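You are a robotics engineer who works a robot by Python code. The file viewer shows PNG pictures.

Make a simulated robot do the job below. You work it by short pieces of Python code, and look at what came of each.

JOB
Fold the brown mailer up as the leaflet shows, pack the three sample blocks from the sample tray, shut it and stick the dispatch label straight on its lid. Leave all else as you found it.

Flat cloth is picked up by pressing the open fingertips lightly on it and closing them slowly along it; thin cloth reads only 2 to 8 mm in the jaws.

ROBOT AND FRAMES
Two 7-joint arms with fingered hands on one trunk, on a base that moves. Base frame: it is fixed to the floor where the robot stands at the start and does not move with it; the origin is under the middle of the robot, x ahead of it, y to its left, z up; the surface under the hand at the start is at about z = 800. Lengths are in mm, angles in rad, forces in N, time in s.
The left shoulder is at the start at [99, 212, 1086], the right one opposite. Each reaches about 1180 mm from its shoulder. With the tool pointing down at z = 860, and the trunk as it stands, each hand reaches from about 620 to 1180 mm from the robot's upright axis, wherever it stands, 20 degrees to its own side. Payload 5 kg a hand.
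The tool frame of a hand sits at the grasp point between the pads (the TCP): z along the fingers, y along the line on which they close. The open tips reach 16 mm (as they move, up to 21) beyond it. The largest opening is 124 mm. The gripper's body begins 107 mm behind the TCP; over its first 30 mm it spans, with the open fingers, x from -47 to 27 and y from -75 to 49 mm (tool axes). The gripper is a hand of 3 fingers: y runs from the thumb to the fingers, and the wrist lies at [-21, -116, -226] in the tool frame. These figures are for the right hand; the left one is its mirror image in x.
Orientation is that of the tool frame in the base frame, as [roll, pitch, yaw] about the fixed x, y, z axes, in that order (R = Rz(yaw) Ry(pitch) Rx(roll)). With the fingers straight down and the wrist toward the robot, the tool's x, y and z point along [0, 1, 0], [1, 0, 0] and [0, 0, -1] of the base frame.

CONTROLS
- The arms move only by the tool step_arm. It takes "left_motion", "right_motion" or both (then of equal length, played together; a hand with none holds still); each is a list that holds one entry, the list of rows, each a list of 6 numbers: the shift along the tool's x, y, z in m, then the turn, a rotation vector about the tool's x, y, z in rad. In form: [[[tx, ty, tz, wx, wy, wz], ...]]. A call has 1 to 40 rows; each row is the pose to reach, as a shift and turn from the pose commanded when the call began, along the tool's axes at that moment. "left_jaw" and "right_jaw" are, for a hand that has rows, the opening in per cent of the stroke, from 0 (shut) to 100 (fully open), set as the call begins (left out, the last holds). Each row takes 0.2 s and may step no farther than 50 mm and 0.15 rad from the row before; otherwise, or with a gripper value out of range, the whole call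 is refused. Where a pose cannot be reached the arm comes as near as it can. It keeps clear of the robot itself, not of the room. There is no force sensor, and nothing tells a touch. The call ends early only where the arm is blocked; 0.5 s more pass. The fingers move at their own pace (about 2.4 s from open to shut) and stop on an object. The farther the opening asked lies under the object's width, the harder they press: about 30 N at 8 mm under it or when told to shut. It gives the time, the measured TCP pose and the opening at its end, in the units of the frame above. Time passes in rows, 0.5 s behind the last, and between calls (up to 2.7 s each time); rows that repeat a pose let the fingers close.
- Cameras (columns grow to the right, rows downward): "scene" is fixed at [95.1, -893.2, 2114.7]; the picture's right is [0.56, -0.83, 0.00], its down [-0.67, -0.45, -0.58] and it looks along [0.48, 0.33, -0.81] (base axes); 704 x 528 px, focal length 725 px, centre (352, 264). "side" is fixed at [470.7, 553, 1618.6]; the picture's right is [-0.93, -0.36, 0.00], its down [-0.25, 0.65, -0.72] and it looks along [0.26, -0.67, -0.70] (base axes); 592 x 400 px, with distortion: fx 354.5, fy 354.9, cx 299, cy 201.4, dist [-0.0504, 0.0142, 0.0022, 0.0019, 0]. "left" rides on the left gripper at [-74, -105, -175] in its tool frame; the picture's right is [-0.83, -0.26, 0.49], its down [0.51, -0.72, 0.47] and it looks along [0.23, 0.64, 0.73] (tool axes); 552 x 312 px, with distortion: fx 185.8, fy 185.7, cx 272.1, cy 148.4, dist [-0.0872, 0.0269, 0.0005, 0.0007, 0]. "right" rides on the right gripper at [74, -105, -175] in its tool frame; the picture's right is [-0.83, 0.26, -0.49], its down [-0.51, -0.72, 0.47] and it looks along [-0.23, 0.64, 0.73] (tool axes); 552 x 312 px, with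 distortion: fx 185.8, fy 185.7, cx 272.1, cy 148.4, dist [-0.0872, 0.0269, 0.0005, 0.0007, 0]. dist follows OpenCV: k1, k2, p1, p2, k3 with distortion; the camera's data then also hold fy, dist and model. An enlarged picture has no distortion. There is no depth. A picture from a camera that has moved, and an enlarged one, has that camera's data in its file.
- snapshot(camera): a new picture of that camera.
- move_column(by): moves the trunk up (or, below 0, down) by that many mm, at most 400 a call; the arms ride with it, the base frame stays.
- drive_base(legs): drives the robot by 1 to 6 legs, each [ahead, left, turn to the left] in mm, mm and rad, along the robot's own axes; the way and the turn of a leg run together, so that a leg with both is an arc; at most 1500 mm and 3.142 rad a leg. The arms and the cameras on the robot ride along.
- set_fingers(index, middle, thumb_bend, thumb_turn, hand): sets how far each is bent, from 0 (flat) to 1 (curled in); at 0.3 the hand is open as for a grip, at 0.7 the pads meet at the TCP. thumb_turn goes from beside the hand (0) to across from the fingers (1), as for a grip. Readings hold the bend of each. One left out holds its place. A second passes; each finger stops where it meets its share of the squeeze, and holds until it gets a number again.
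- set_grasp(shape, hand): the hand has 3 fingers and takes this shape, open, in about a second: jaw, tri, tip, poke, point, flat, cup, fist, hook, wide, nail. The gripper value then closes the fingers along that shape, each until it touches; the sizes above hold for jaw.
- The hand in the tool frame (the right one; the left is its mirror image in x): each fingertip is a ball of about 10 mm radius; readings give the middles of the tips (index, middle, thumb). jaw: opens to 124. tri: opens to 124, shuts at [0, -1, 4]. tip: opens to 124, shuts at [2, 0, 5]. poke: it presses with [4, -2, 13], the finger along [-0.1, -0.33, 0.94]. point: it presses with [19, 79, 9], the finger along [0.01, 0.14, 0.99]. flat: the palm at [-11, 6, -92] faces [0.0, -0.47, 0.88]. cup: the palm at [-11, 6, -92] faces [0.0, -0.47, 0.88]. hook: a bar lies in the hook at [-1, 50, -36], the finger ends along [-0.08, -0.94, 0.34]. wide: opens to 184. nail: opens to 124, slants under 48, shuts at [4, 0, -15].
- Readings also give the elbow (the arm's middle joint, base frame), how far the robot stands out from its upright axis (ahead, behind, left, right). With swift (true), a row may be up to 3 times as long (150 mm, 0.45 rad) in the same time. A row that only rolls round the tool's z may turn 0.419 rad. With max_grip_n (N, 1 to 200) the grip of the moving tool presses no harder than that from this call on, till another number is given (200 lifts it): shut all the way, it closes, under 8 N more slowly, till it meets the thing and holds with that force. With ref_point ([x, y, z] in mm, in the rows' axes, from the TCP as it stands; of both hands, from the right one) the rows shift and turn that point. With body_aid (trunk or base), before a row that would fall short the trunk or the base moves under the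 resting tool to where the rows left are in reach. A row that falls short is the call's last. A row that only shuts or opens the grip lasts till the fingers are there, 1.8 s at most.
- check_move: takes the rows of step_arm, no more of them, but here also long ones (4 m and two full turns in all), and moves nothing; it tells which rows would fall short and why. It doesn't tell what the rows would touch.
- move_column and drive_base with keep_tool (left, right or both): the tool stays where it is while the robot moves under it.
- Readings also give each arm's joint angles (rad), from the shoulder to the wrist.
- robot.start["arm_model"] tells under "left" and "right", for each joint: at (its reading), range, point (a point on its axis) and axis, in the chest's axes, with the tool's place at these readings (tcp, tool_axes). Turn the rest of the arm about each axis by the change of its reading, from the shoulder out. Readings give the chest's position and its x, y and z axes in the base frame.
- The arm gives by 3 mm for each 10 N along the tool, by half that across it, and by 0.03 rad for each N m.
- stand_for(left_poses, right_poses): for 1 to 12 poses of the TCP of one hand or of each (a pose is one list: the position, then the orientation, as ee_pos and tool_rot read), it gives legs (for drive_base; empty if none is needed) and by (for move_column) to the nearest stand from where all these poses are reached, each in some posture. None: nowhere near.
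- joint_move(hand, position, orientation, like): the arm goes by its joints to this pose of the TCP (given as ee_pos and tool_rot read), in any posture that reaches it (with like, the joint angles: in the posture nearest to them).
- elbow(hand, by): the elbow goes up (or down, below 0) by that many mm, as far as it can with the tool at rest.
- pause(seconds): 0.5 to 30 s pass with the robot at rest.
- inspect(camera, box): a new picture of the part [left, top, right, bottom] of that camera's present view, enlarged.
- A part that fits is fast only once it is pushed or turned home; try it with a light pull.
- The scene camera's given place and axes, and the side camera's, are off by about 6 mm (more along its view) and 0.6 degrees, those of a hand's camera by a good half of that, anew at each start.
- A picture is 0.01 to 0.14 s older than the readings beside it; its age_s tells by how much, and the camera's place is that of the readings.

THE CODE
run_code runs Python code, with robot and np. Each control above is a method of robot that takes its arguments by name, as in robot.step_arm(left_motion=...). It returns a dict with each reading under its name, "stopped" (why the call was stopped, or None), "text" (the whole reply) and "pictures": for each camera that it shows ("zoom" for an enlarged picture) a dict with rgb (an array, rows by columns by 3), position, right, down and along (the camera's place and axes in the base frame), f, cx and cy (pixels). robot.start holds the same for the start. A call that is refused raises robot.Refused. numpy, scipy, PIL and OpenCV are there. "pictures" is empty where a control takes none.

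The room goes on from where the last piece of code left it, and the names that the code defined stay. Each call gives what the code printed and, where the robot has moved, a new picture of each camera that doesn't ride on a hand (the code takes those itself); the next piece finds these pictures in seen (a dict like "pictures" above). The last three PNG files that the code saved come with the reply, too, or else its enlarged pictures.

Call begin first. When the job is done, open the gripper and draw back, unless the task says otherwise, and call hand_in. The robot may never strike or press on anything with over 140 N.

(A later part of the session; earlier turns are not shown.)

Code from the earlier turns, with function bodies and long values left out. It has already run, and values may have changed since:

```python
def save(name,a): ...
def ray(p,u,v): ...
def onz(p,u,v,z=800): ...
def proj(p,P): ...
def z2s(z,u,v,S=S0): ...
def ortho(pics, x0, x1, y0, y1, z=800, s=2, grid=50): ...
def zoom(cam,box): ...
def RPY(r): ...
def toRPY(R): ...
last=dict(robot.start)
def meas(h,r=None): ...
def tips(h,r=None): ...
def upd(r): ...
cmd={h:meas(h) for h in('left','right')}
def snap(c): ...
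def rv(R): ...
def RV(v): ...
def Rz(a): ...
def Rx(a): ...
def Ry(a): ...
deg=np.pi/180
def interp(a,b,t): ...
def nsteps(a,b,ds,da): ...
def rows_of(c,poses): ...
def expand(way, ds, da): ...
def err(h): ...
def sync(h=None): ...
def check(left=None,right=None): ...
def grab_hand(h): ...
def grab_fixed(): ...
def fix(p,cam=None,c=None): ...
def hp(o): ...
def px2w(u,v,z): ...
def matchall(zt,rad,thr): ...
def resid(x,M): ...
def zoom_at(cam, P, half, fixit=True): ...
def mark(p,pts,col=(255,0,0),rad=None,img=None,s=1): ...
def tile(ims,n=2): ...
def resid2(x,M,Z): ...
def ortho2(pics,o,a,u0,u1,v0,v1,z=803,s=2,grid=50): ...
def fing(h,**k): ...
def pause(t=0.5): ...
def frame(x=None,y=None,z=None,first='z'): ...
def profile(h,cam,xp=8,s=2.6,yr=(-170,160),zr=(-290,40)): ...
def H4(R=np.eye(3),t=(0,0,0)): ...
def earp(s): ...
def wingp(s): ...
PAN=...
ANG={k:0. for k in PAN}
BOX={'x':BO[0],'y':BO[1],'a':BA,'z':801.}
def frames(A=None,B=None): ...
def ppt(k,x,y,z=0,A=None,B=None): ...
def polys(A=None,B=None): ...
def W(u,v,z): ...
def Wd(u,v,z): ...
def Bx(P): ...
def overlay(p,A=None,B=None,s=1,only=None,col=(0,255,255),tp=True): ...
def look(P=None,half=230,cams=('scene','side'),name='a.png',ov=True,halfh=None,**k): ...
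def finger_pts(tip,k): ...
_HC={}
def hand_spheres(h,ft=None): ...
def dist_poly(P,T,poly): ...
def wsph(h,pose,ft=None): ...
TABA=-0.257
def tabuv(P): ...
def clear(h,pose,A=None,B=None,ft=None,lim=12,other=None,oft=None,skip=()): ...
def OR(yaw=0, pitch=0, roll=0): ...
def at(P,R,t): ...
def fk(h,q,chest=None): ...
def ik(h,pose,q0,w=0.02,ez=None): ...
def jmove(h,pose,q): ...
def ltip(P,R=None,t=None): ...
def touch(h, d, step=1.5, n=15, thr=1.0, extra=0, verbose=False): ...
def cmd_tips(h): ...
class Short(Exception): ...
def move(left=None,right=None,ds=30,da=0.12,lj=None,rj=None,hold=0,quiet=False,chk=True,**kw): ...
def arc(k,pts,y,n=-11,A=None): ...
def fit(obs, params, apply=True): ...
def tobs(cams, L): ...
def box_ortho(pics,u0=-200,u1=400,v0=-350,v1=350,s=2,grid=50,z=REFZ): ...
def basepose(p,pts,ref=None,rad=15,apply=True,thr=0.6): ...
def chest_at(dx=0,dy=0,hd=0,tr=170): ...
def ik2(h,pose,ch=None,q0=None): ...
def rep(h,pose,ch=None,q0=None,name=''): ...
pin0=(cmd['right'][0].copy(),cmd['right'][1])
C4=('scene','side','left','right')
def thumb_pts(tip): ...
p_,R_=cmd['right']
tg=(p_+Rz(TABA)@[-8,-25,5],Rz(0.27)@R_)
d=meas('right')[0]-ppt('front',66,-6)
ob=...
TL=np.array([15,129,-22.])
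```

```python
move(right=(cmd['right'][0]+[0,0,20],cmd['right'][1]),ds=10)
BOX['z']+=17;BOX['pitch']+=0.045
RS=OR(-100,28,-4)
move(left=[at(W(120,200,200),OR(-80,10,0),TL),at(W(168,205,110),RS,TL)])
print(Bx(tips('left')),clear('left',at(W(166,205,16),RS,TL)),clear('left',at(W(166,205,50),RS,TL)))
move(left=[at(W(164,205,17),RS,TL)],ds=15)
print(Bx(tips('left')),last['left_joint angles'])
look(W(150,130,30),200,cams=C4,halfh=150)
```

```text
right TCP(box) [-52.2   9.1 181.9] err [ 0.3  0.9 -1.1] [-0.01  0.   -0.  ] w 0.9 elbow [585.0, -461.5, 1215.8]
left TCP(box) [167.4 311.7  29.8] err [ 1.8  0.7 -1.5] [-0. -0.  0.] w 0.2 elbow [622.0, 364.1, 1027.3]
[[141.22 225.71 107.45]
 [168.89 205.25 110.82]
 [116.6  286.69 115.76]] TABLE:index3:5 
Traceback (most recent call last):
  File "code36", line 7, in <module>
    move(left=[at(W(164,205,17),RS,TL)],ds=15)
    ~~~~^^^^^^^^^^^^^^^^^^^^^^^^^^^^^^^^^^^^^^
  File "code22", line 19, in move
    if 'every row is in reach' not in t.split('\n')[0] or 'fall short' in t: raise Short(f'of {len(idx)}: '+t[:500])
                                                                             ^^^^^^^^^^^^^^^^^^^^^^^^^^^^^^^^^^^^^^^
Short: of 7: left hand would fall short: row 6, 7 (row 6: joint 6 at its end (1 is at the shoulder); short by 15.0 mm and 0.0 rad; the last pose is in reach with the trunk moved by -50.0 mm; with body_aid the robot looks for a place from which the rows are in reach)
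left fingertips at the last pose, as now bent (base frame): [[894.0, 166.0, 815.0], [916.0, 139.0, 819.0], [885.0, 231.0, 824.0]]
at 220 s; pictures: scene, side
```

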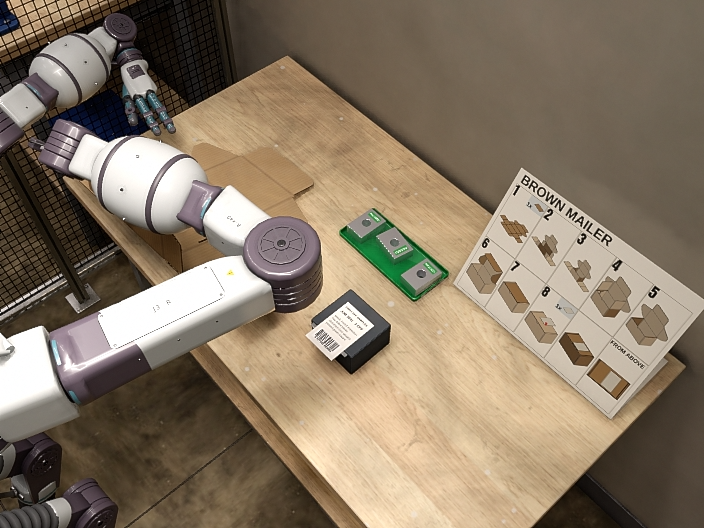

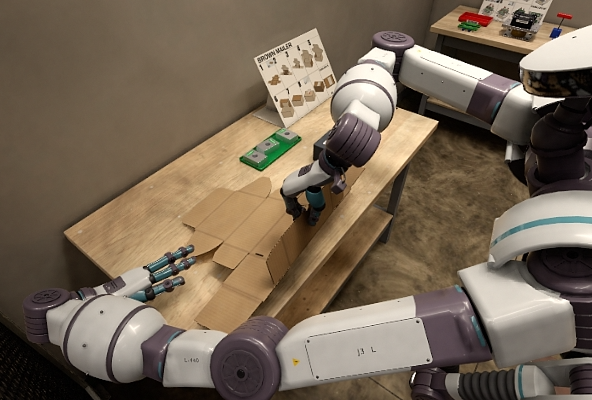

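```python
move(left=[at(W(168,200,110),OR(-90,28,-4),TL),at(W(166,200,17),OR(-90,28,-4),TL)],ds=15)
print(Bx(tips('left')),last['left_joint angles'])
print(check(left=[at(W(162,150,16),OR(-94,28,-4),TL),at(W(158,92,16),OR(-100,28,-4),TL)])[:300])
look(W(150,130,30),200,cams=C4,halfh=150)
```

```text
left TCP(box) [144.8 304.2 -63.5] err [-0.5  0.8 -1.8] [-0.  0.  0.] w 0.2 elbow [567.1, 390.4, 958.4]
[[134.45 215.1   14.37]
 [165.29 199.81  17.65]
 [ 99.56 270.84  22.71]] [1.375, 0.581, -0.529, 0.684, 1.861, -1.799, -1.747]
every row is in reach
left fingertips at the last pose, as now bent (base frame): [[861.0, 58.0, 814.0], [883.0, 31.0, 818.0], [852.0, 122.0, 823.0]]
at 223 s; pictures: scene, side, a.png
```

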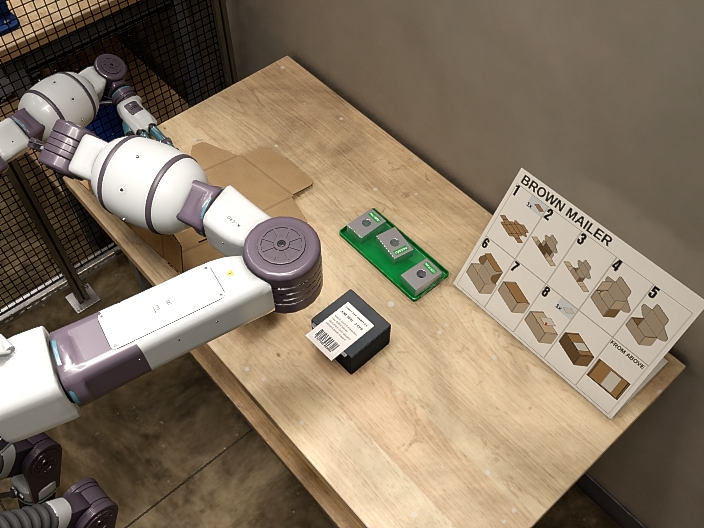

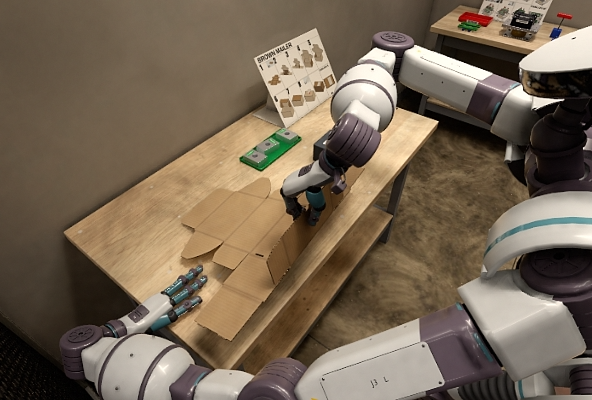

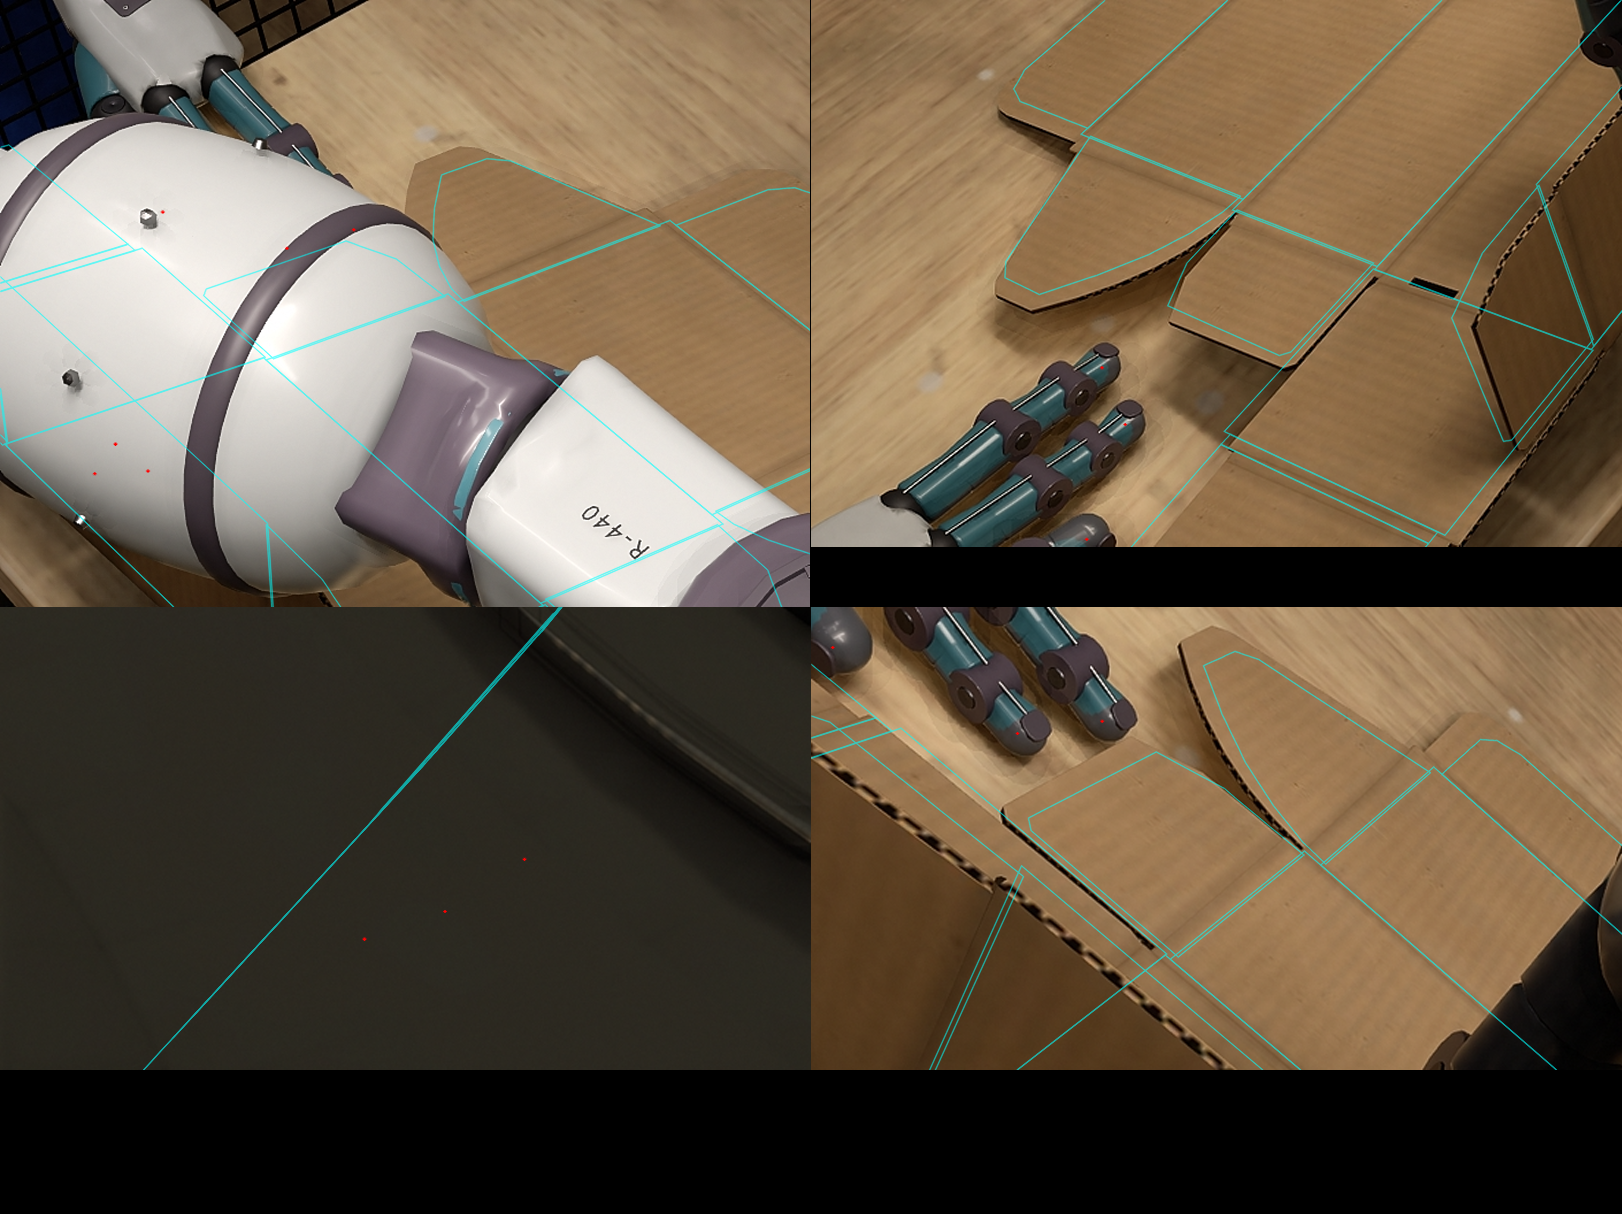

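```python
move(left=[at(W(162,150,17),OR(-94,28,-4),TL),at(W(158,92,17),OR(-100,28,-4),TL)],ds=12)
p_,R_=cmd['right']
move(right=[(np.r_[p_[:2],pin0[0][2]+4],R_)],ds=10)
BOX.update(z=806,pitch=-0.1,roll=0); d=meas('right')[0]-ppt('front',66,-6); BOX['x']+=d[0];BOX['y']+=d[1]
look(W(60,0,40),300,cams=('scene','side','right'),halfh=250)
```

```text
left TCP(box) [156.5 197.8 -61.7] err [0.8 0.1 0. ] [ 0. -0.  0.] w 0.2 elbow [581.9, 343.7, 947.2]
right TCP(box) [-51.7   8.4  70.9] err [ 0.6  0.1 -1.1] [-0.  0. -0.] w 0.8 elbow [582.5, -463.9, 1153.4]
at 228 s; pictures: scene, side, a.png
```

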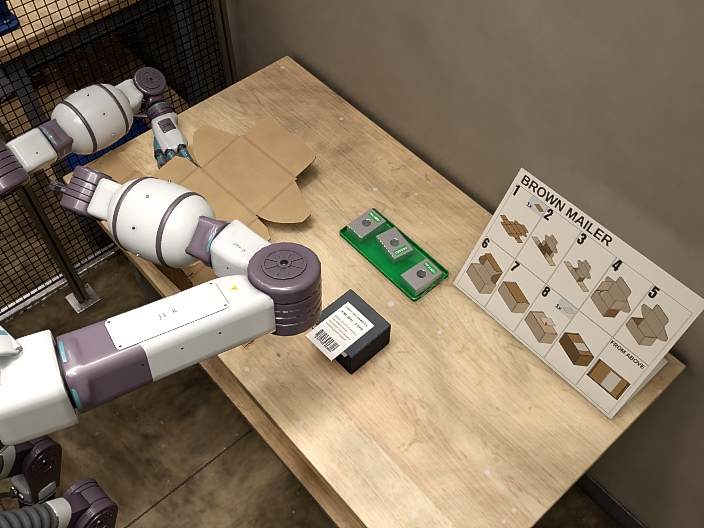

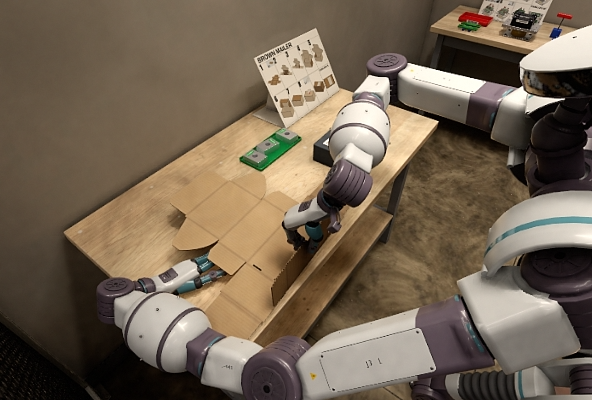

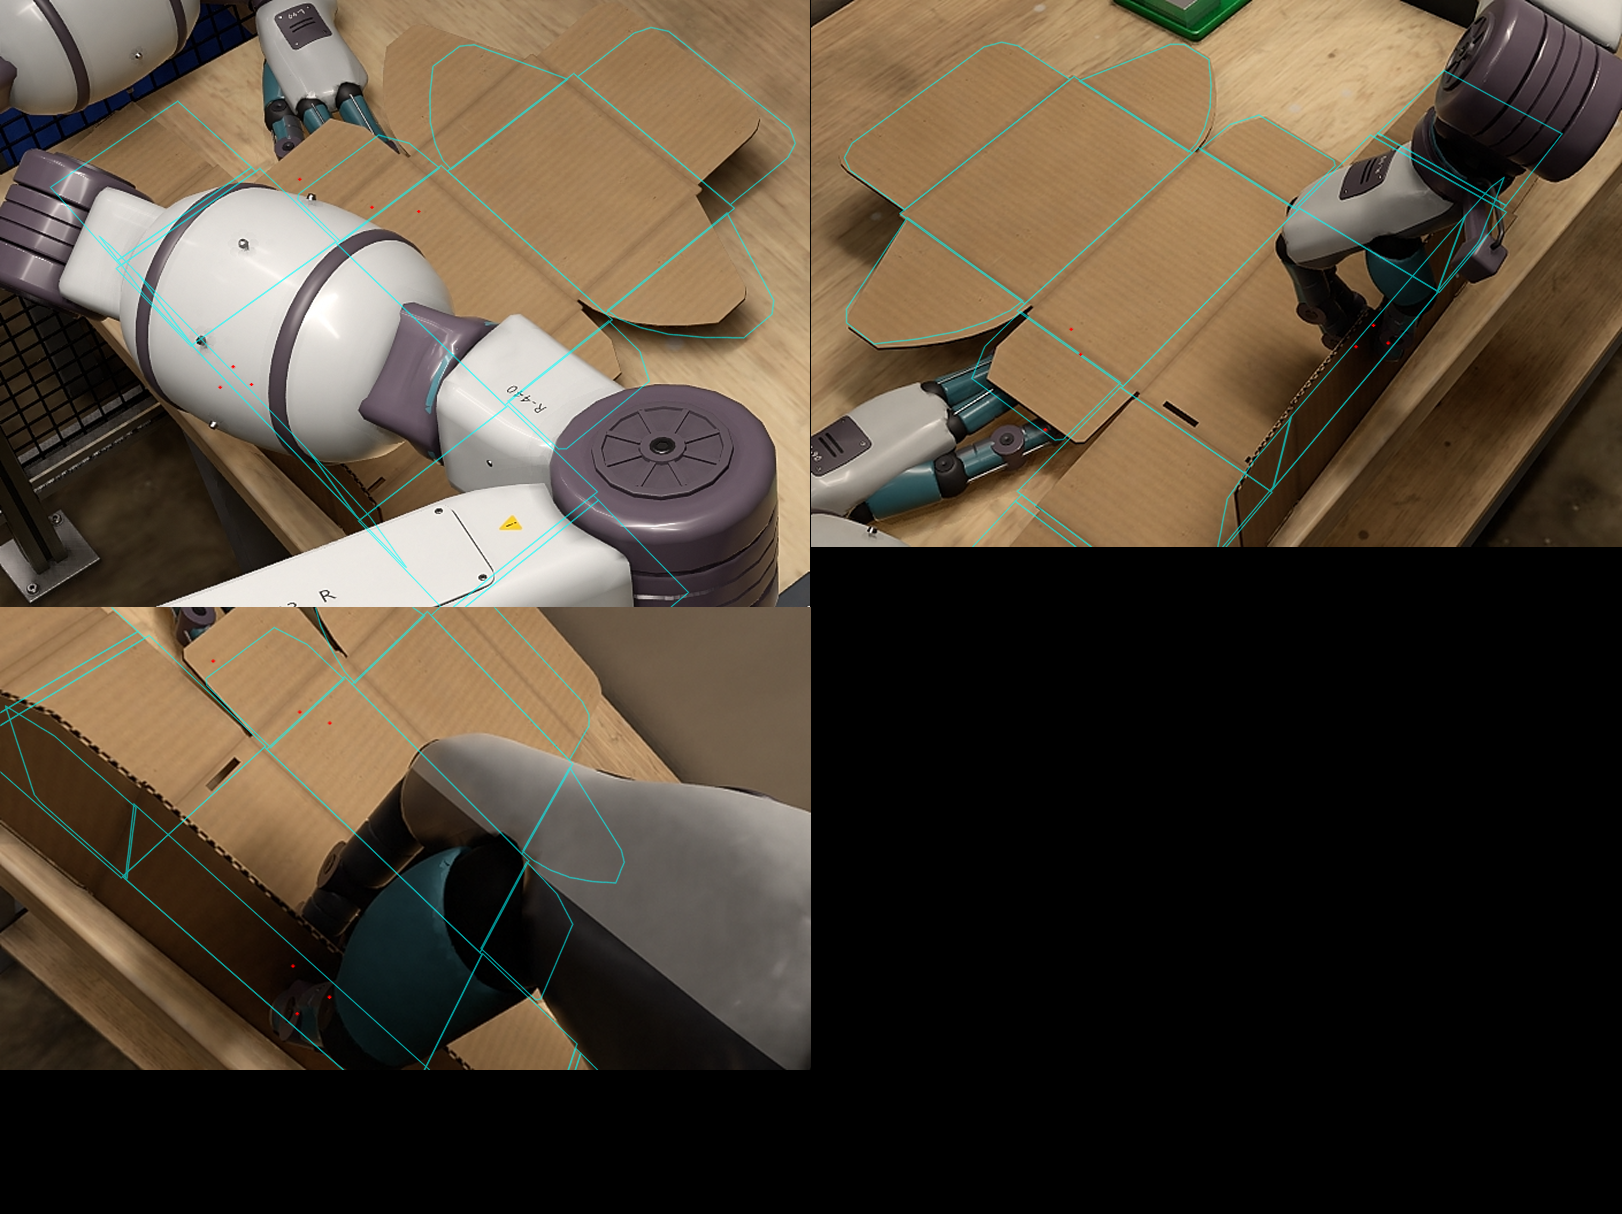

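```python
move(right=cmd['right'],rj=45,hold=6)
p_,R_=cmd['right']
move(right=[(p_+[0,0,85],R_)],ds=20)
move(right=[(W(0,-30,190),OR(50)),(W(25,0,170),OR(90,1))],rj=100,max_grip_n=200)
look(W(60,0,40),300,cams=('scene','side','right'),halfh=250)
```

```text
right TCP(box) [-78.7   5.8  70.5] err [ 0.3 -0.  -1.5] [-0.01  0.   -0.  ] w 55.1 elbow [582.5, -463.9, 1153.4]
right TCP(box) [-79.4   9.1 155.9] err [ 0.4  3.3 -1.1] [-0.  0. -0.] w 55.1 elbow [583.5, -463.8, 1201.0]
right TCP(box) [ 26.4   1.8 168. ] err [ 1.8  1.4 -2. ] [-0.    0.01  0.  ] w 118.8 elbow [534.2, -535.5, 1181.9]
at 236 s; pictures: scene, side, a.png
```

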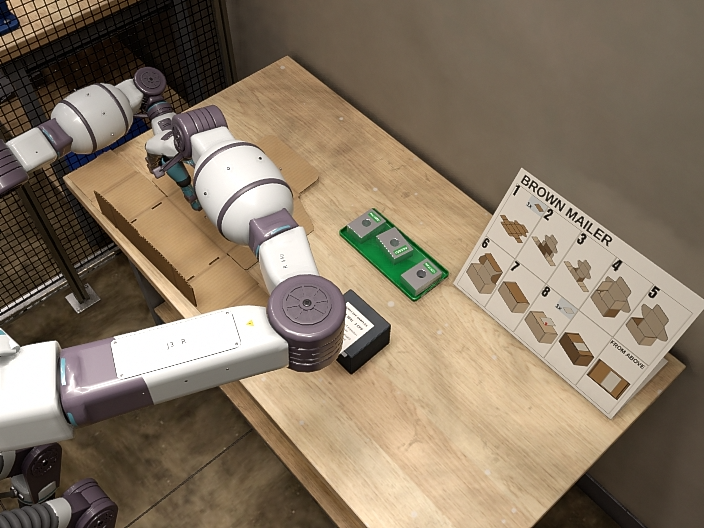

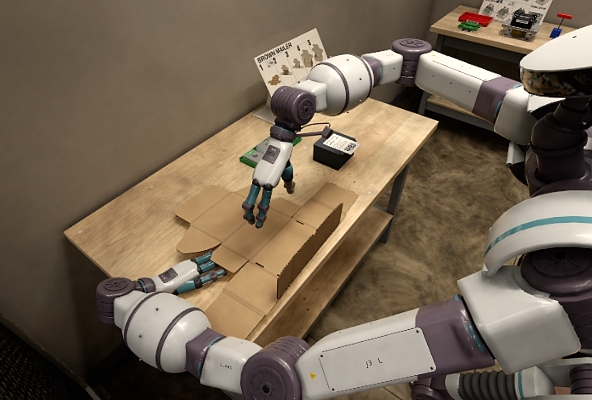

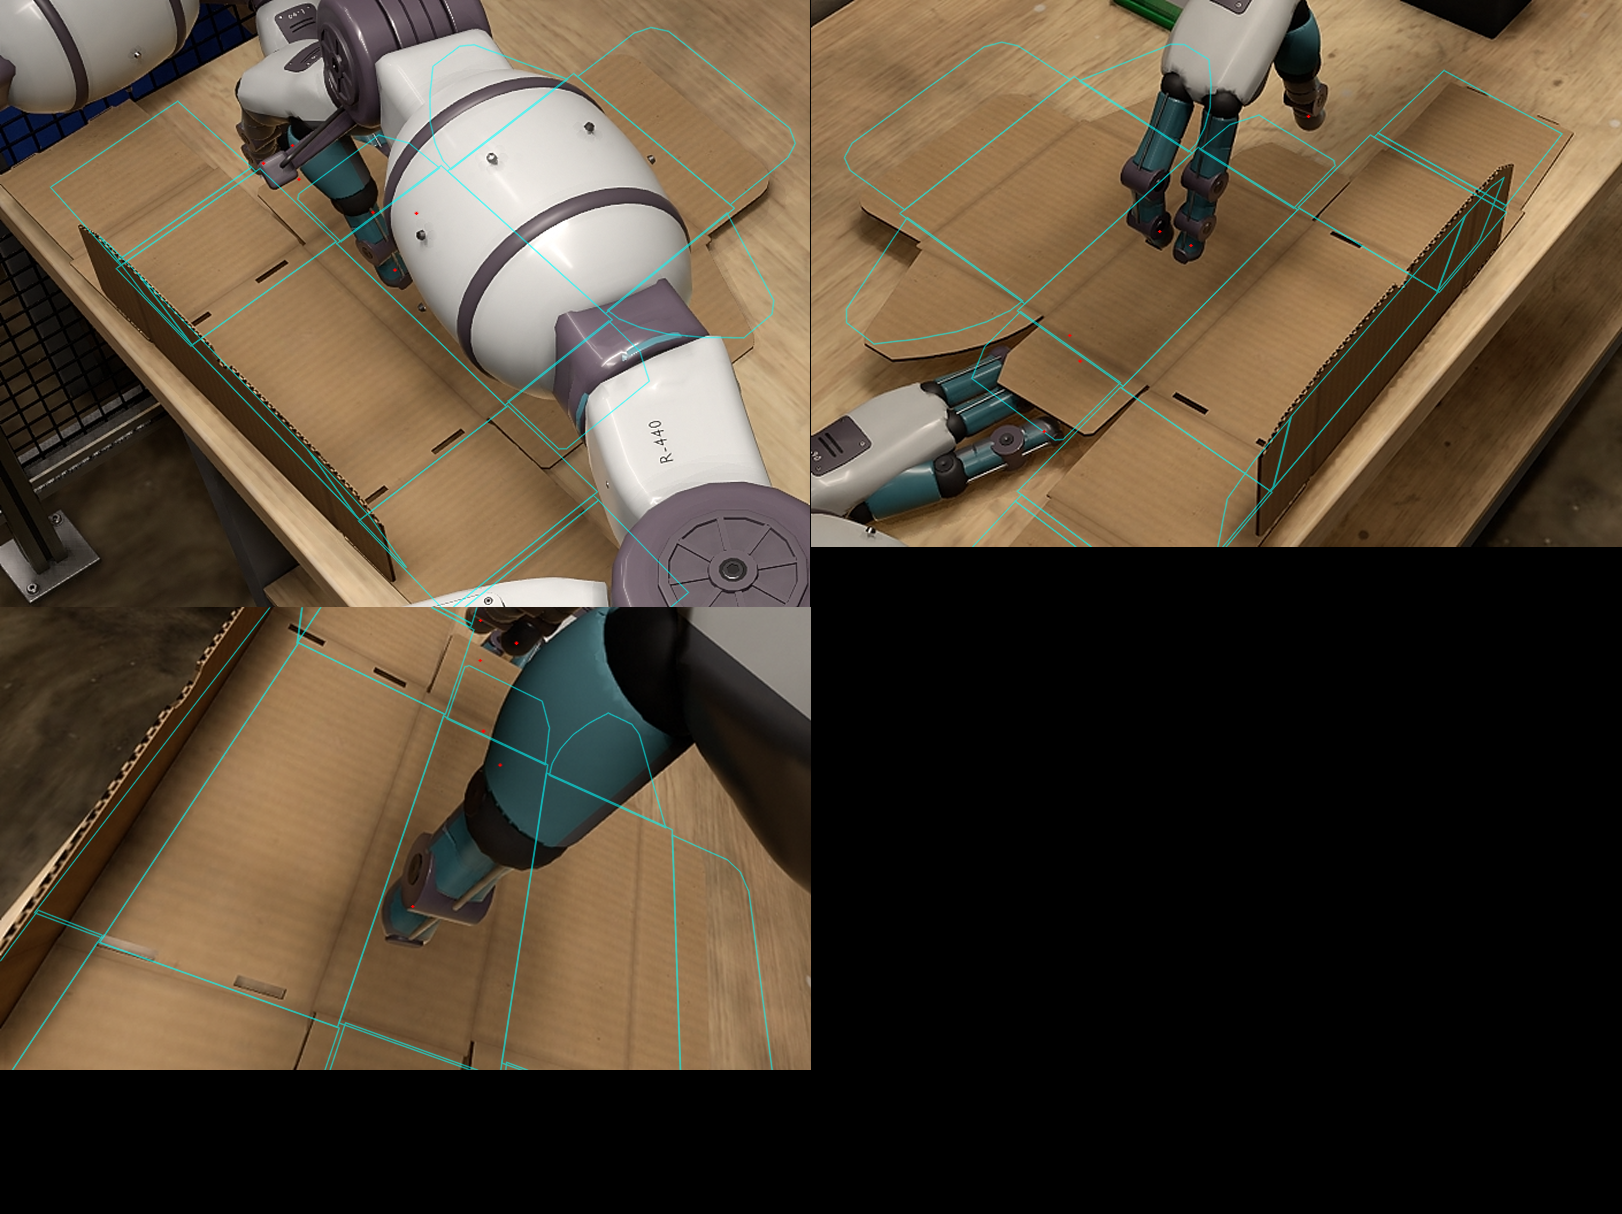

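```python
C3=('scene','side','right')
ob=tobs(C3,[('base',35,102,271,271),('base',35,-102,448,441),('base',35,102,1190,403),('base',35,-102,1346,239),('eFL',63,35,1259,455),('eFR',63,-35,1512,165),
('base',35,102,389,677),('base',-35,102,306,635),('base',35,-102,260,987),('base',-35,-102,127,948),('eFL',63,35,80,226),('eFR',63,-35,383,527)])
fit(ob,['x','y','z','a','pitch','roll','front'])
print(tabuv(W(0,0,0)),Bx(tips('left')))
hold=(W(28,0,17),OR(90,1,0)); 
Rh=Rz(BOX['a'])@Ry(-12*deg)@Rz(-BOX['a'])@OR(90,1,0)
hold=(W(28,0,17),Rh)
for th in (70,80,90,95): print(th,clear('right',hold,A={'back':th,'lid':0},B={'z':801,'pitch':0,'roll':0},lim=25))
```

```text
{'x': 710.935, 'y': -22.38, 'z': 820.487, 'a': -0.199, 'pitch': -0.043, 'roll': 0.109, 'front': 92.855} res [-0.  -0.  -0.2  0.3  0.6 -0.7  0.   0.1  0.6  1.  -0.3 -0.5  0.3  0.3 -0.1  1.2 -0.8 -0.1  0.7 -0.4 -0.3 -1.2  0.4  0.2]
[[-59.27 -30.45]] [[131.63 107.34  17.67]
 [158.41  89.2    9.42]
 [109.57 170.31  24.  ]]
70 base:index3:1 back:middle3:16 TABLE:index3:3
80 base:index3:1 back:middle3:15 TABLE:index3:3
90 base:index3:1 back:middle3:12 lid:wrist:3 wR:wrist:3 tuck:wrist:4 TABLE:index3:3
95 base:index3:1 back:middle3:11 lid:wrist:-14 wR:wrist:-14 tuck:wrist:-13 TABLE:index3:3
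at 236 s; pictures: none, as the robot has not moved
```

```python
print(last['left_fingertips'],last['left_bend'])
move(right=[(W(26,0,120),Rh),(W(28,0,55),Rh)],ds=20)
move(right=[(W(28,0,17),Rh)],ds=6)
move(right=[(W(28,0,11),Rh)],ds=3)
print(last['left_fingertips'],last['left_bend'],Bx(tips('left')),Bx(tips('right')))
BOX.update(z=801.3,pitch=0,roll=0); ANG.update(back=17,lid=0,front=89.5)
look(W(60,0,40),300,cams=C3,halfh=250)
```

```text
[[-16.1, 116.8, -27.4], [14.4, 124.6, -16.3], [-51.3, 68.3, -57.4]] [0.0, 0.02, 0.7, 0.0]
right TCP(box) [28.6  1.2 53.4] err [ 0.8  1.  -1.6] [-0.  0. -0.] w 118.8 elbow [521.8, -543.4, 1132.1]
right TCP(box) [29.9  1.5 19.6] err [2.1 1.1 2.6] [ 0.   -0.   -0.01] w 117.2 elbow [519.1, -543.4, 1116.4]
right TCP(box) [29.7  0.5 13.4] err [1.7 0.1 2.4] [-0. -0. -0.] w 115.9 elbow [518.4, -541.9, 1110.5]
[[-16.4, 117.1, -28.7], [15.3, 128.9, -20.2], [-51.3, 68.3, -57.4]] [0.01, 0.0, 0.7, 0.0] [[130.56 107.01  16.53]
 [158.26  86.2   12.52]
 [108.81 169.67  21.46]] [[ 22.42  70.84   7.91]
 [ 45.83  72.49  13.2 ]
 [ 30.23 -72.23  11.89]]
at 241 s; pictures: scene, side, a.png
```

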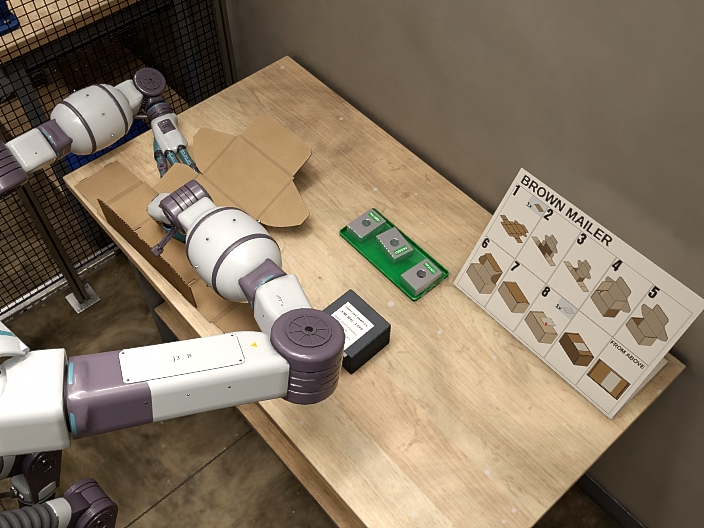

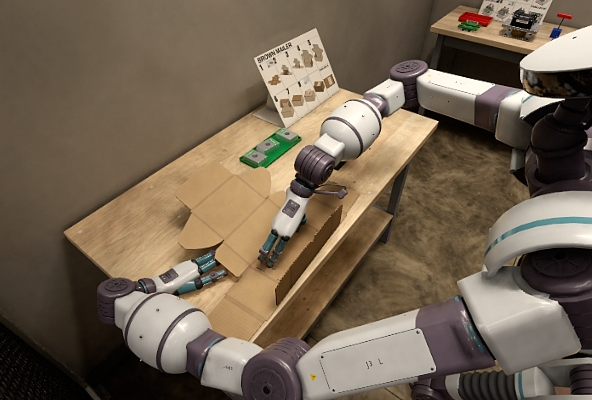

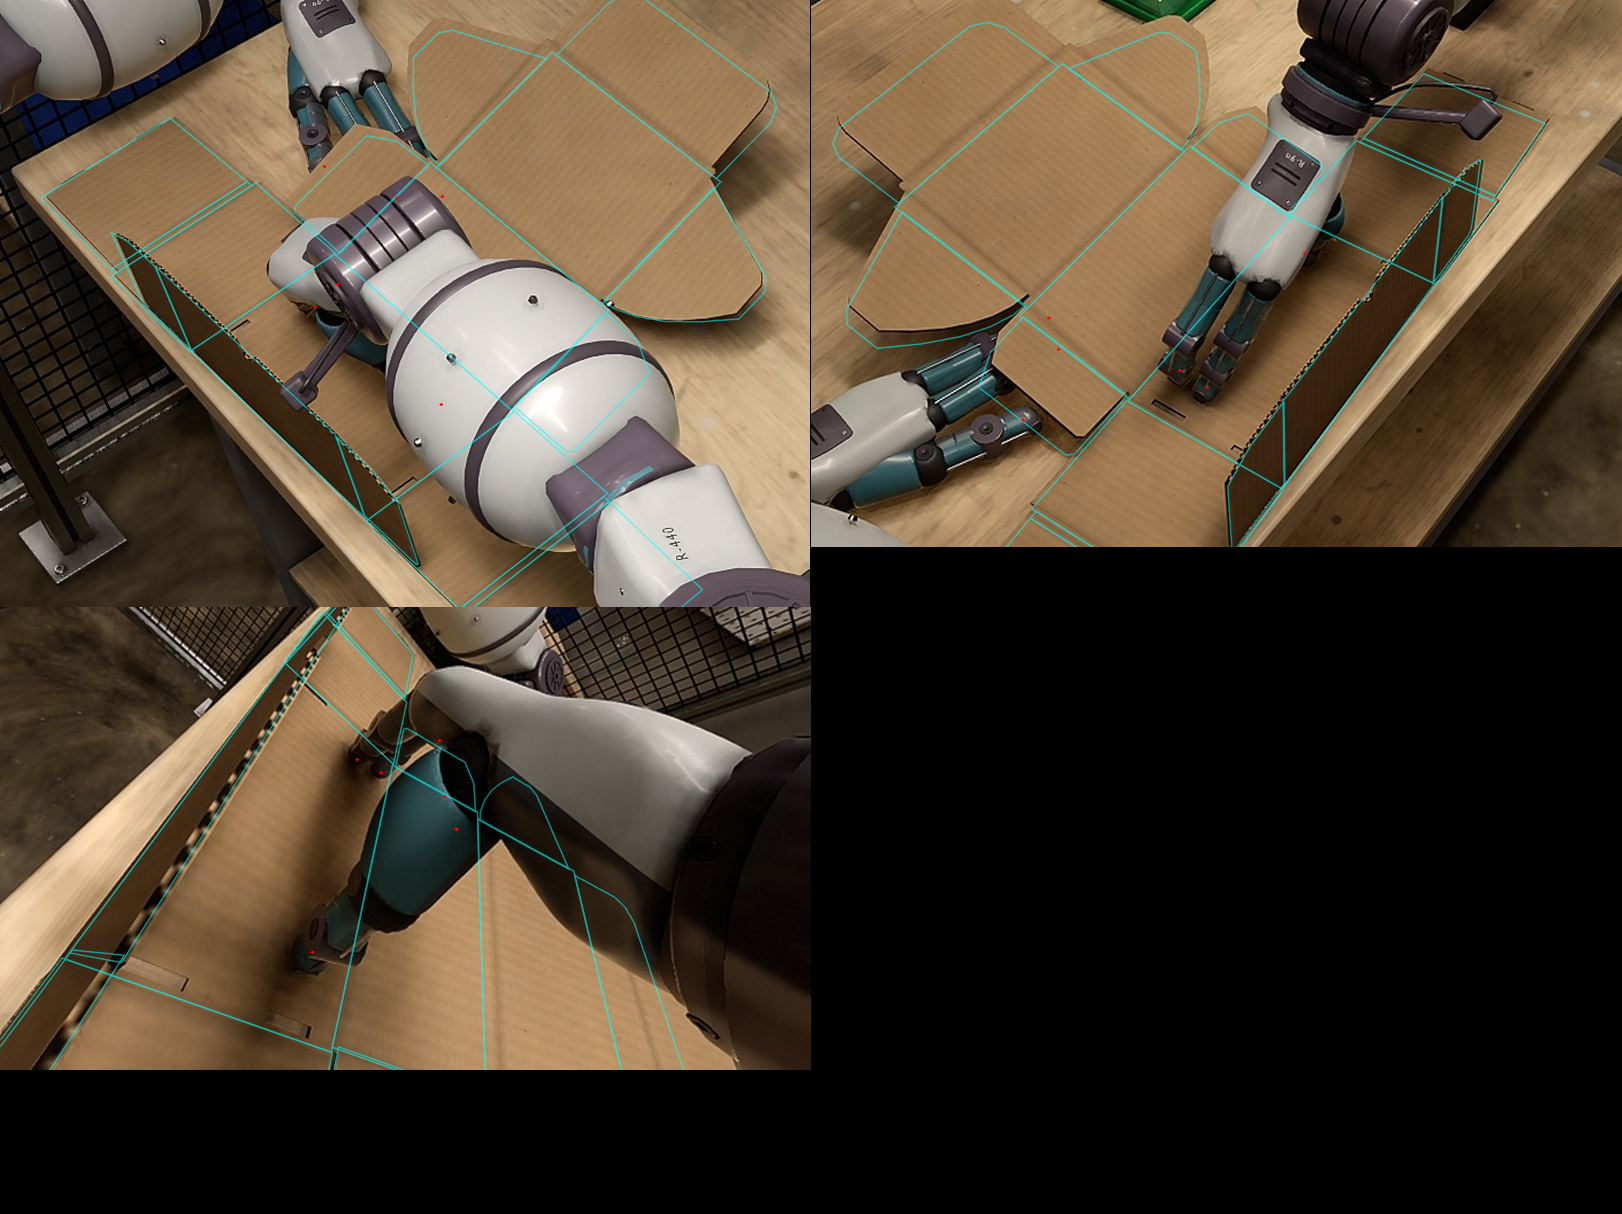

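```python
ob=tobs(C3,[('base',35,102,1169,409),('eFL',63,35,1227,483),('eFR',63,-35,1480,160),('eFL',63,35,116,234),('eFR',63,-35,404,503),('iL',102,61,47,193),('iL',102,-61,170,117),('iR',102,-61,1549,120),('iR',102,61,1424,73),
('wL',94,8,880,329),('wL',94,-20,849,300),('wR',94,-8,738,318),('wR',94,20,762,287),('lid',130,98,903,189),('lid',130,-98,1069,43)])
fit(ob,['x','y','a','back','lid','front'])
move(right=(cmd['right'][0]+[0,0,-3],Rh)); print(Bx(tips('right')))
def parts(h,pose,panels,A=None,ft=None,lim=15):
    C,Rr,N=wsph(h,pose,ft); T=frames(A); o={}
    for k in panels:
        d=dist_poly(C,T[k],PAN[k][3])-Rr-1.2
        for nm in np.unique(N):
            m=d[N==nm].min()
            if m<lim: o[f'{k}:{nm}']=int(round(m))
    return o
TI=np.array([-16,117,-28.])
for th,yaw,pit,roll,r_,v,n in ((30,-100,28,-4,75,104,-14),(45,-100,26,-4,80,104,-13),(60,-102,24,-4,85,106,-12),(75,-104,22,-4,85,108,-12),(88,-105,20,-4,85,108,-12),(110,-105,15,-4,85,108,-12),(133,-105,10,-4,85,108,-12)):
    ps=at(ppt('back',r_,v,n,A={'back':th,'lid':0}),OR(yaw,pit,roll),TI)
    print(th,parts('left',ps,['back','eBL','lid','wL'],A={'back':th,'lid':0}),clear('left',ps,A={'back':th},skip=['back','eBL','lid','wL']))
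    rep('left',ps)
```

```text
{'x': 711.191, 'y': -26.202, 'a': -0.207, 'back': 23.209, 'lid': -1.67, 'front': 90.038} res [ 0.3  0.7 -0.7 -2.3  1.3 -2.4  1.  -1.5 -3.2  0.5 -0.5  3.6  5.5  0.8 -0.7  1.2  2.4 -1.1  0.5  1.9  1.3  4.7 -1.  -3.1  0.4 -1.  -2.8 -2.   0.9  0.5]
right TCP(box) [27.3  7.7 15.9] err [1.1 3.6 7.9] [ 0. -0.  0.] w 114.2 elbow [519.9, -541.0, 1111.6]
[[ 19.51  75.41  10.2 ]
 [ 42.92  80.06  15.7 ]
 [ 29.09 -63.63  12.16]]
30 {'back:index2': 6, 'back:index3': 0, 'eBL:index1': -4, 'eBL:index2': -4, 'eBL:index3': -1, 'eBL:thumb2': 10, 'eBL:thumb3': -8, 'wL:index2': 15, 'wL:middle1': 11, 'wL:middle2': 12} TABLE:middle3:11
         l e0 [ 1.46  0.56 -0.89  0.79  2.09 -1.68 -1.72] elb [-201.  363.  178.] wr [232. 390.  89.]
45 {'back:index2': 6, 'back:index3': 0, 'eBL:index1': 1, 'eBL:index2': 0, 'eBL:index3': 0, 'eBL:thumb2': 12, 'eBL:thumb3': -2, 'lid:index3': 12, 'wL:index1': 11, 'wL:index2': 10, 'wL:index3': 11} 
         l e0 [ 1.47  0.61 -0.91  0.9   2.11 -1.65 -1.66] elb [-212.  385.  188.] wr [226. 388. 121.]
60 {'back:index2': 9, 'back:index3': 0, 'eBL:index1': 8, 'eBL:index2': 1, 'eBL:index3': 0, 'eBL:thumb2': 15, 'eBL:thumb3': 1, 'lid:index3': 9, 'wL:index1': 11, 'wL:index2': 8, 'wL:index3': 8} 
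         l e0 [ 1.49  0.65 -0.93  0.98  2.11 -1.66 -1.62] elb [-217.  399.  199.] wr [223. 384. 152.]
75 {'back:index2': 12, 'back:index3': 0, 'eBL:index1': 14, 'eBL:index2': 4, 'eBL:index3': 0, 'eBL:thumb3': 0, 'lid:index3': 10, 'wL:index2': 11, 'wL:index3': 10} 
         l e0 [ 1.53  0.7  -1.02  1.06  2.15 -1.64 -1.61] elb [-226.  419.  218.] wr [213. 379. 173.]
88 {'back:index2': 13, 'back:index3': 1, 'eBL:index2': 7, 'eBL:index3': 1, 'eBL:thumb3': 2, 'lid:index3': 10, 'wL:index2': 13, 'wL:index3': 11} 
         l e0 [ 1.51  0.74 -1.    1.15  2.12 -1.64 -1.57] elb [-239.  432.  219.] wr [199. 373. 189.]
110 {'back:index3': 2, 'eBL:index2': 10, 'eBL:index3': 2, 'eBL:thumb3': 9, 'lid:index3': 11, 'wL:index3': 12, 'wL:thumb3': 14} 
         l e0 [ 1.54  0.84 -1.09  1.32  2.13 -1.55 -1.52] elb [-265.  465.  242.] wr [165. 363. 213.]
133 {'back:index3': 3, 'back:middle3': 14, 'eBL:index2': 13, 'eBL:index3': 3, 'lid:index3': 12, 'wL:index3': 13, 'wL:thumb3': 13} 
         l e0 [ 1.51  0.9  -1.08  1.46  2.05 -1.51 -1.45] elb [-290.  484.  245.] wr [132. 350. 223.]
at 244 s; pictures: scene, side
```

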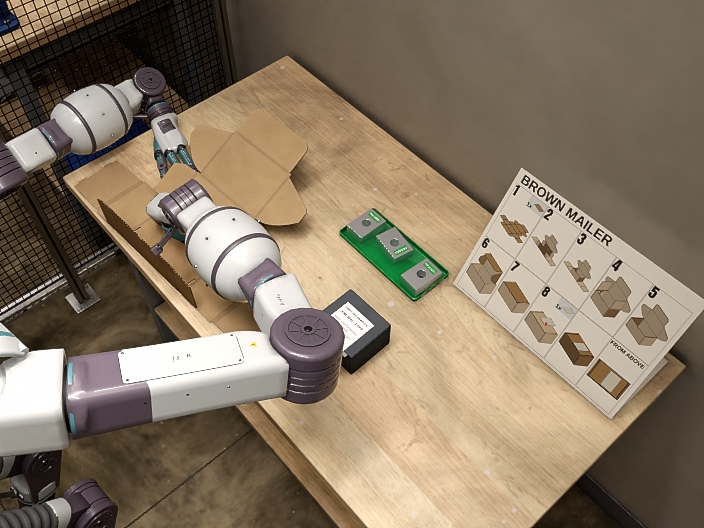

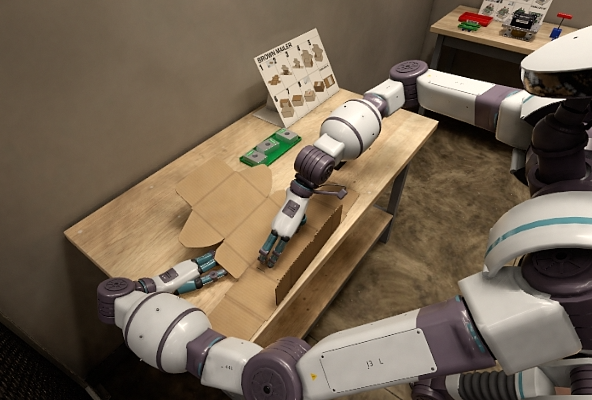

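```python
def bw(th,yaw,pit,roll,r_,v,n): return at(ppt('back',r_,v,n,A={'back':th,'lid':0}),OR(yaw,pit,roll),TI)
wp=[(26,-100,28,-4,72,108,-15),(35,-100,27,0,76,110,-14),(45,-101,26,6,80,110,-13),(55,-102,25,10,83,110,-12),(65,-103,24,12,85,110,-12),(75,-104,22,12,85,110,-12),(86,-105,20,12,85,110,-12)]
for w in wp: print(w[0],parts('left',bw(*w),['back','eBL','lid','wL'],A={'back':w[0],'lid':0},lim=5),clear('left',bw(*w),A={'back':w[0]},skip=['back','eBL','lid','wL']))
move(left=[bw(*w) for w in wp[:4]],ds=7,da=0.04)
print(last['left_fingertips'],err('right'))
look(W(60,0,80),280,cams=C3,halfh=250,A={'back':55,'lid':-3})
```

```text
26 {'back:index3': 1, 'eBL:index1': -4, 'eBL:index2': -4, 'eBL:index3': -1, 'eBL:thumb3': -9} TABLE:middle3:4
35 {'back:index3': 1, 'eBL:index1': -3, 'eBL:index2': -3, 'eBL:index3': -1, 'eBL:thumb3': -6} 
45 {'back:index3': 0, 'eBL:index1': 0, 'eBL:index2': -2, 'eBL:index3': -1, 'eBL:thumb3': -4} 
55 {'back:index3': -1, 'eBL:index1': 3, 'eBL:index2': -1, 'eBL:index3': -1, 'eBL:thumb3': -3} 
65 {'back:index3': 0, 'eBL:index2': 0, 'eBL:index3': -1, 'eBL:thumb3': -2} 
75 {'back:index3': 0, 'eBL:index2': 2, 'eBL:index3': 0, 'eBL:thumb3': 0} 
86 {'back:index3': 0, 'eBL:index2': 4, 'eBL:index3': 0, 'eBL:thumb3': 0} 
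left TCP(box) [173.  196.6  -8.3] err [0.9 0.2 0.2] [ 0.01 -0.   -0.  ] w 0.1 elbow [559.0, 386.3, 943.0]
[[-16.2, 118.8, -27.9], [14.7, 125.3, -16.4], [-51.3, 68.3, -57.4]] (array([1.92, 4.02, 8.4 ]), array([ 0., -0.,  0.]))
at 249 s; pictures: scene, side, a.png
```

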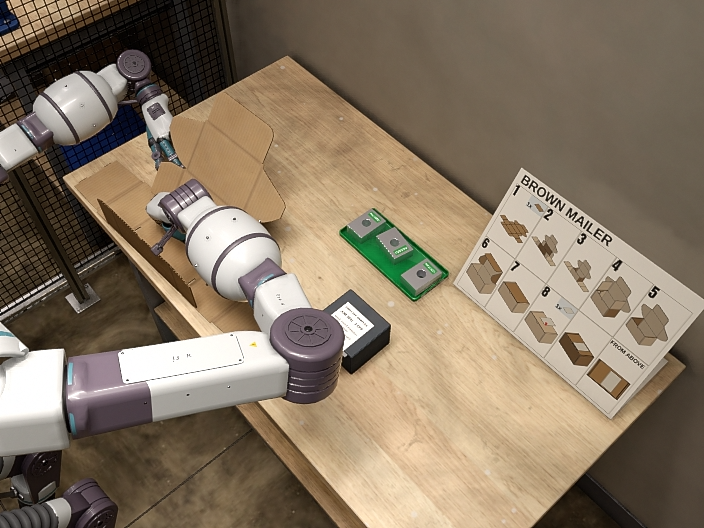

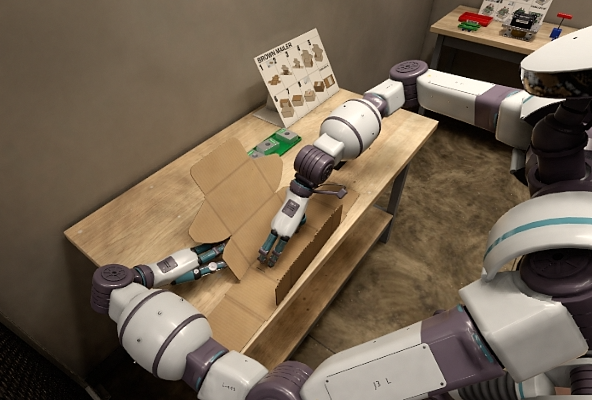

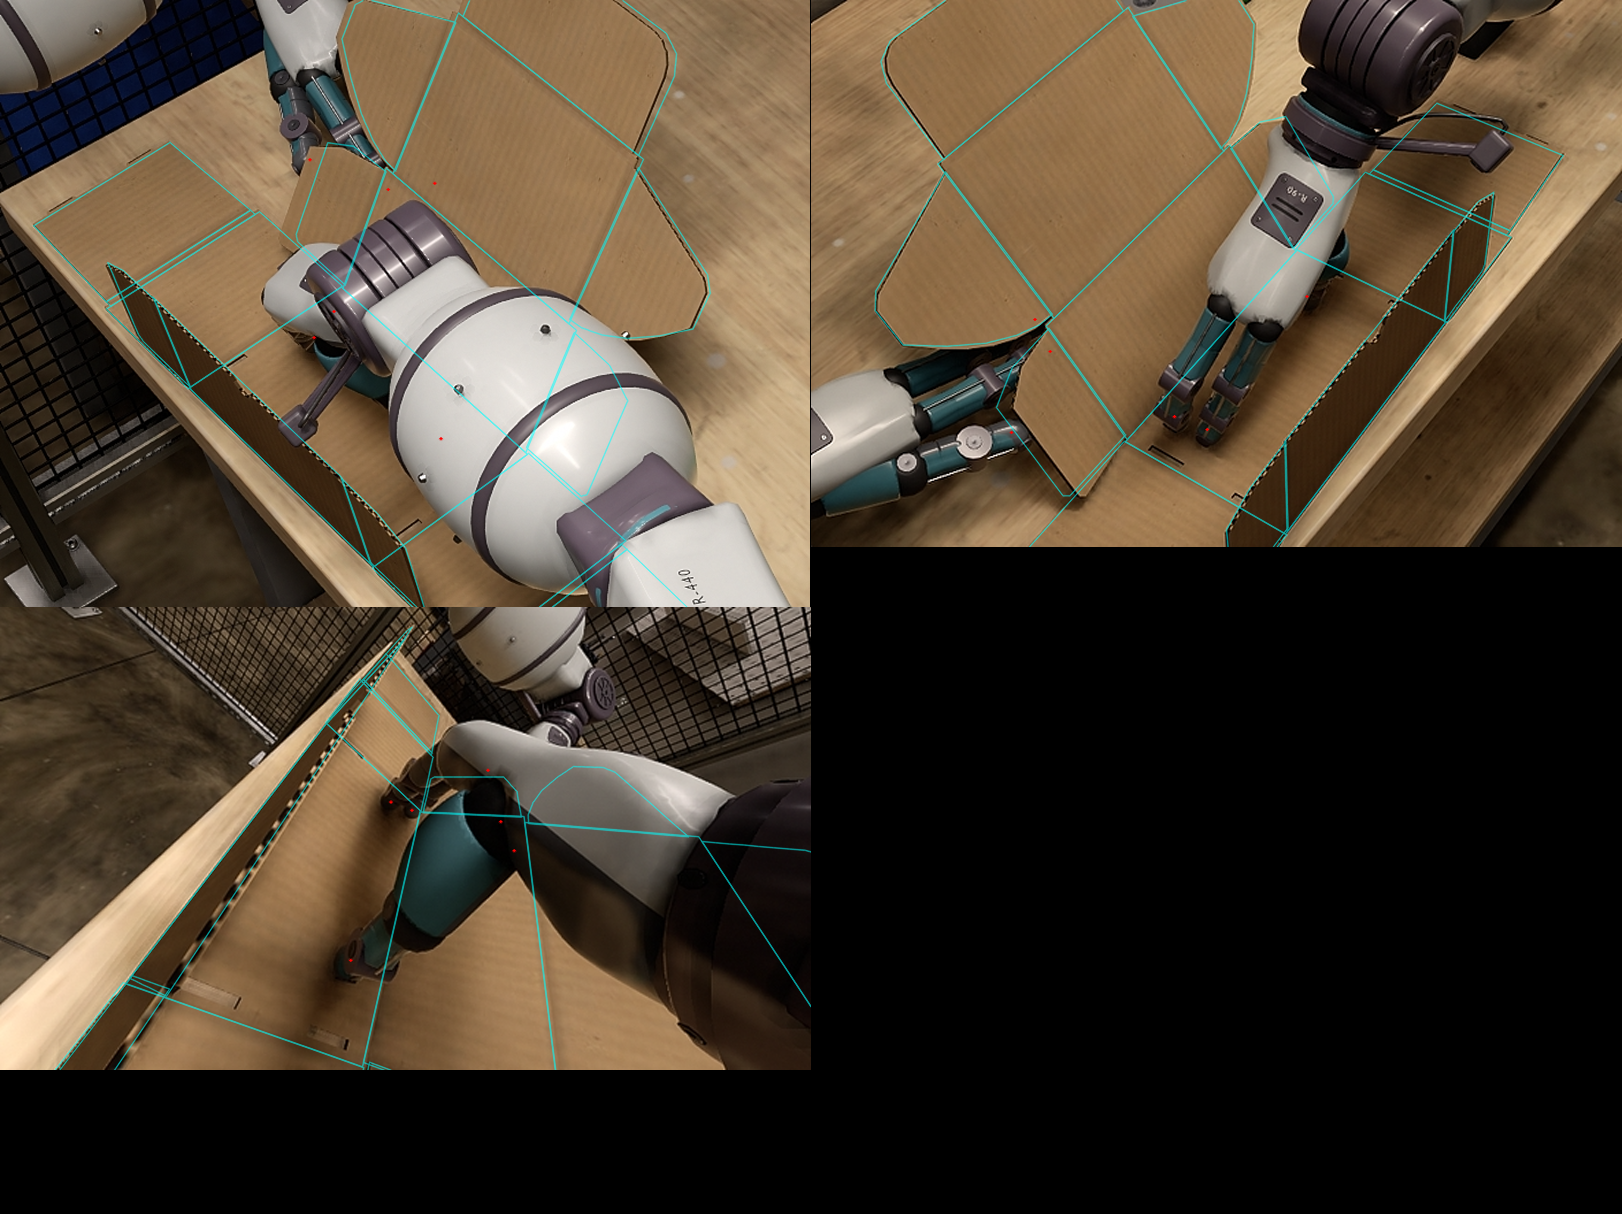

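```python
move(left=[bw(*w) for w in wp[4:]],ds=7,da=0.04)
look(W(60,0,100),280,cams=('scene','side'),halfh=250,A={'back':86,'lid':0})
move(left=[bw(75,-104,22,12,85,110,-12),bw(60,-103,24,12,85,110,-12),bw(44,-102,24,8,85,110,-12)],ds=10)
look(W(60,0,100),280,cams=('scene','side'),halfh=250,A={'back':48,'lid':-3},name='b.png')
```

```text
left TCP(box) [139.9 200.1  23.1] err [ 0.7  0.6 -0.6] [0.   0.   0.01] w 0.1 elbow [533.1, 424.0, 943.6]
left TCP(box) [181.9 199.1 -18.7] err [ 0.3  1.1 -0.2] [-0.  0. -0.] w 118.7 elbow [568.2, 370.9, 947.7]
at 256 s; pictures: scene, side, a.png, b.png
```

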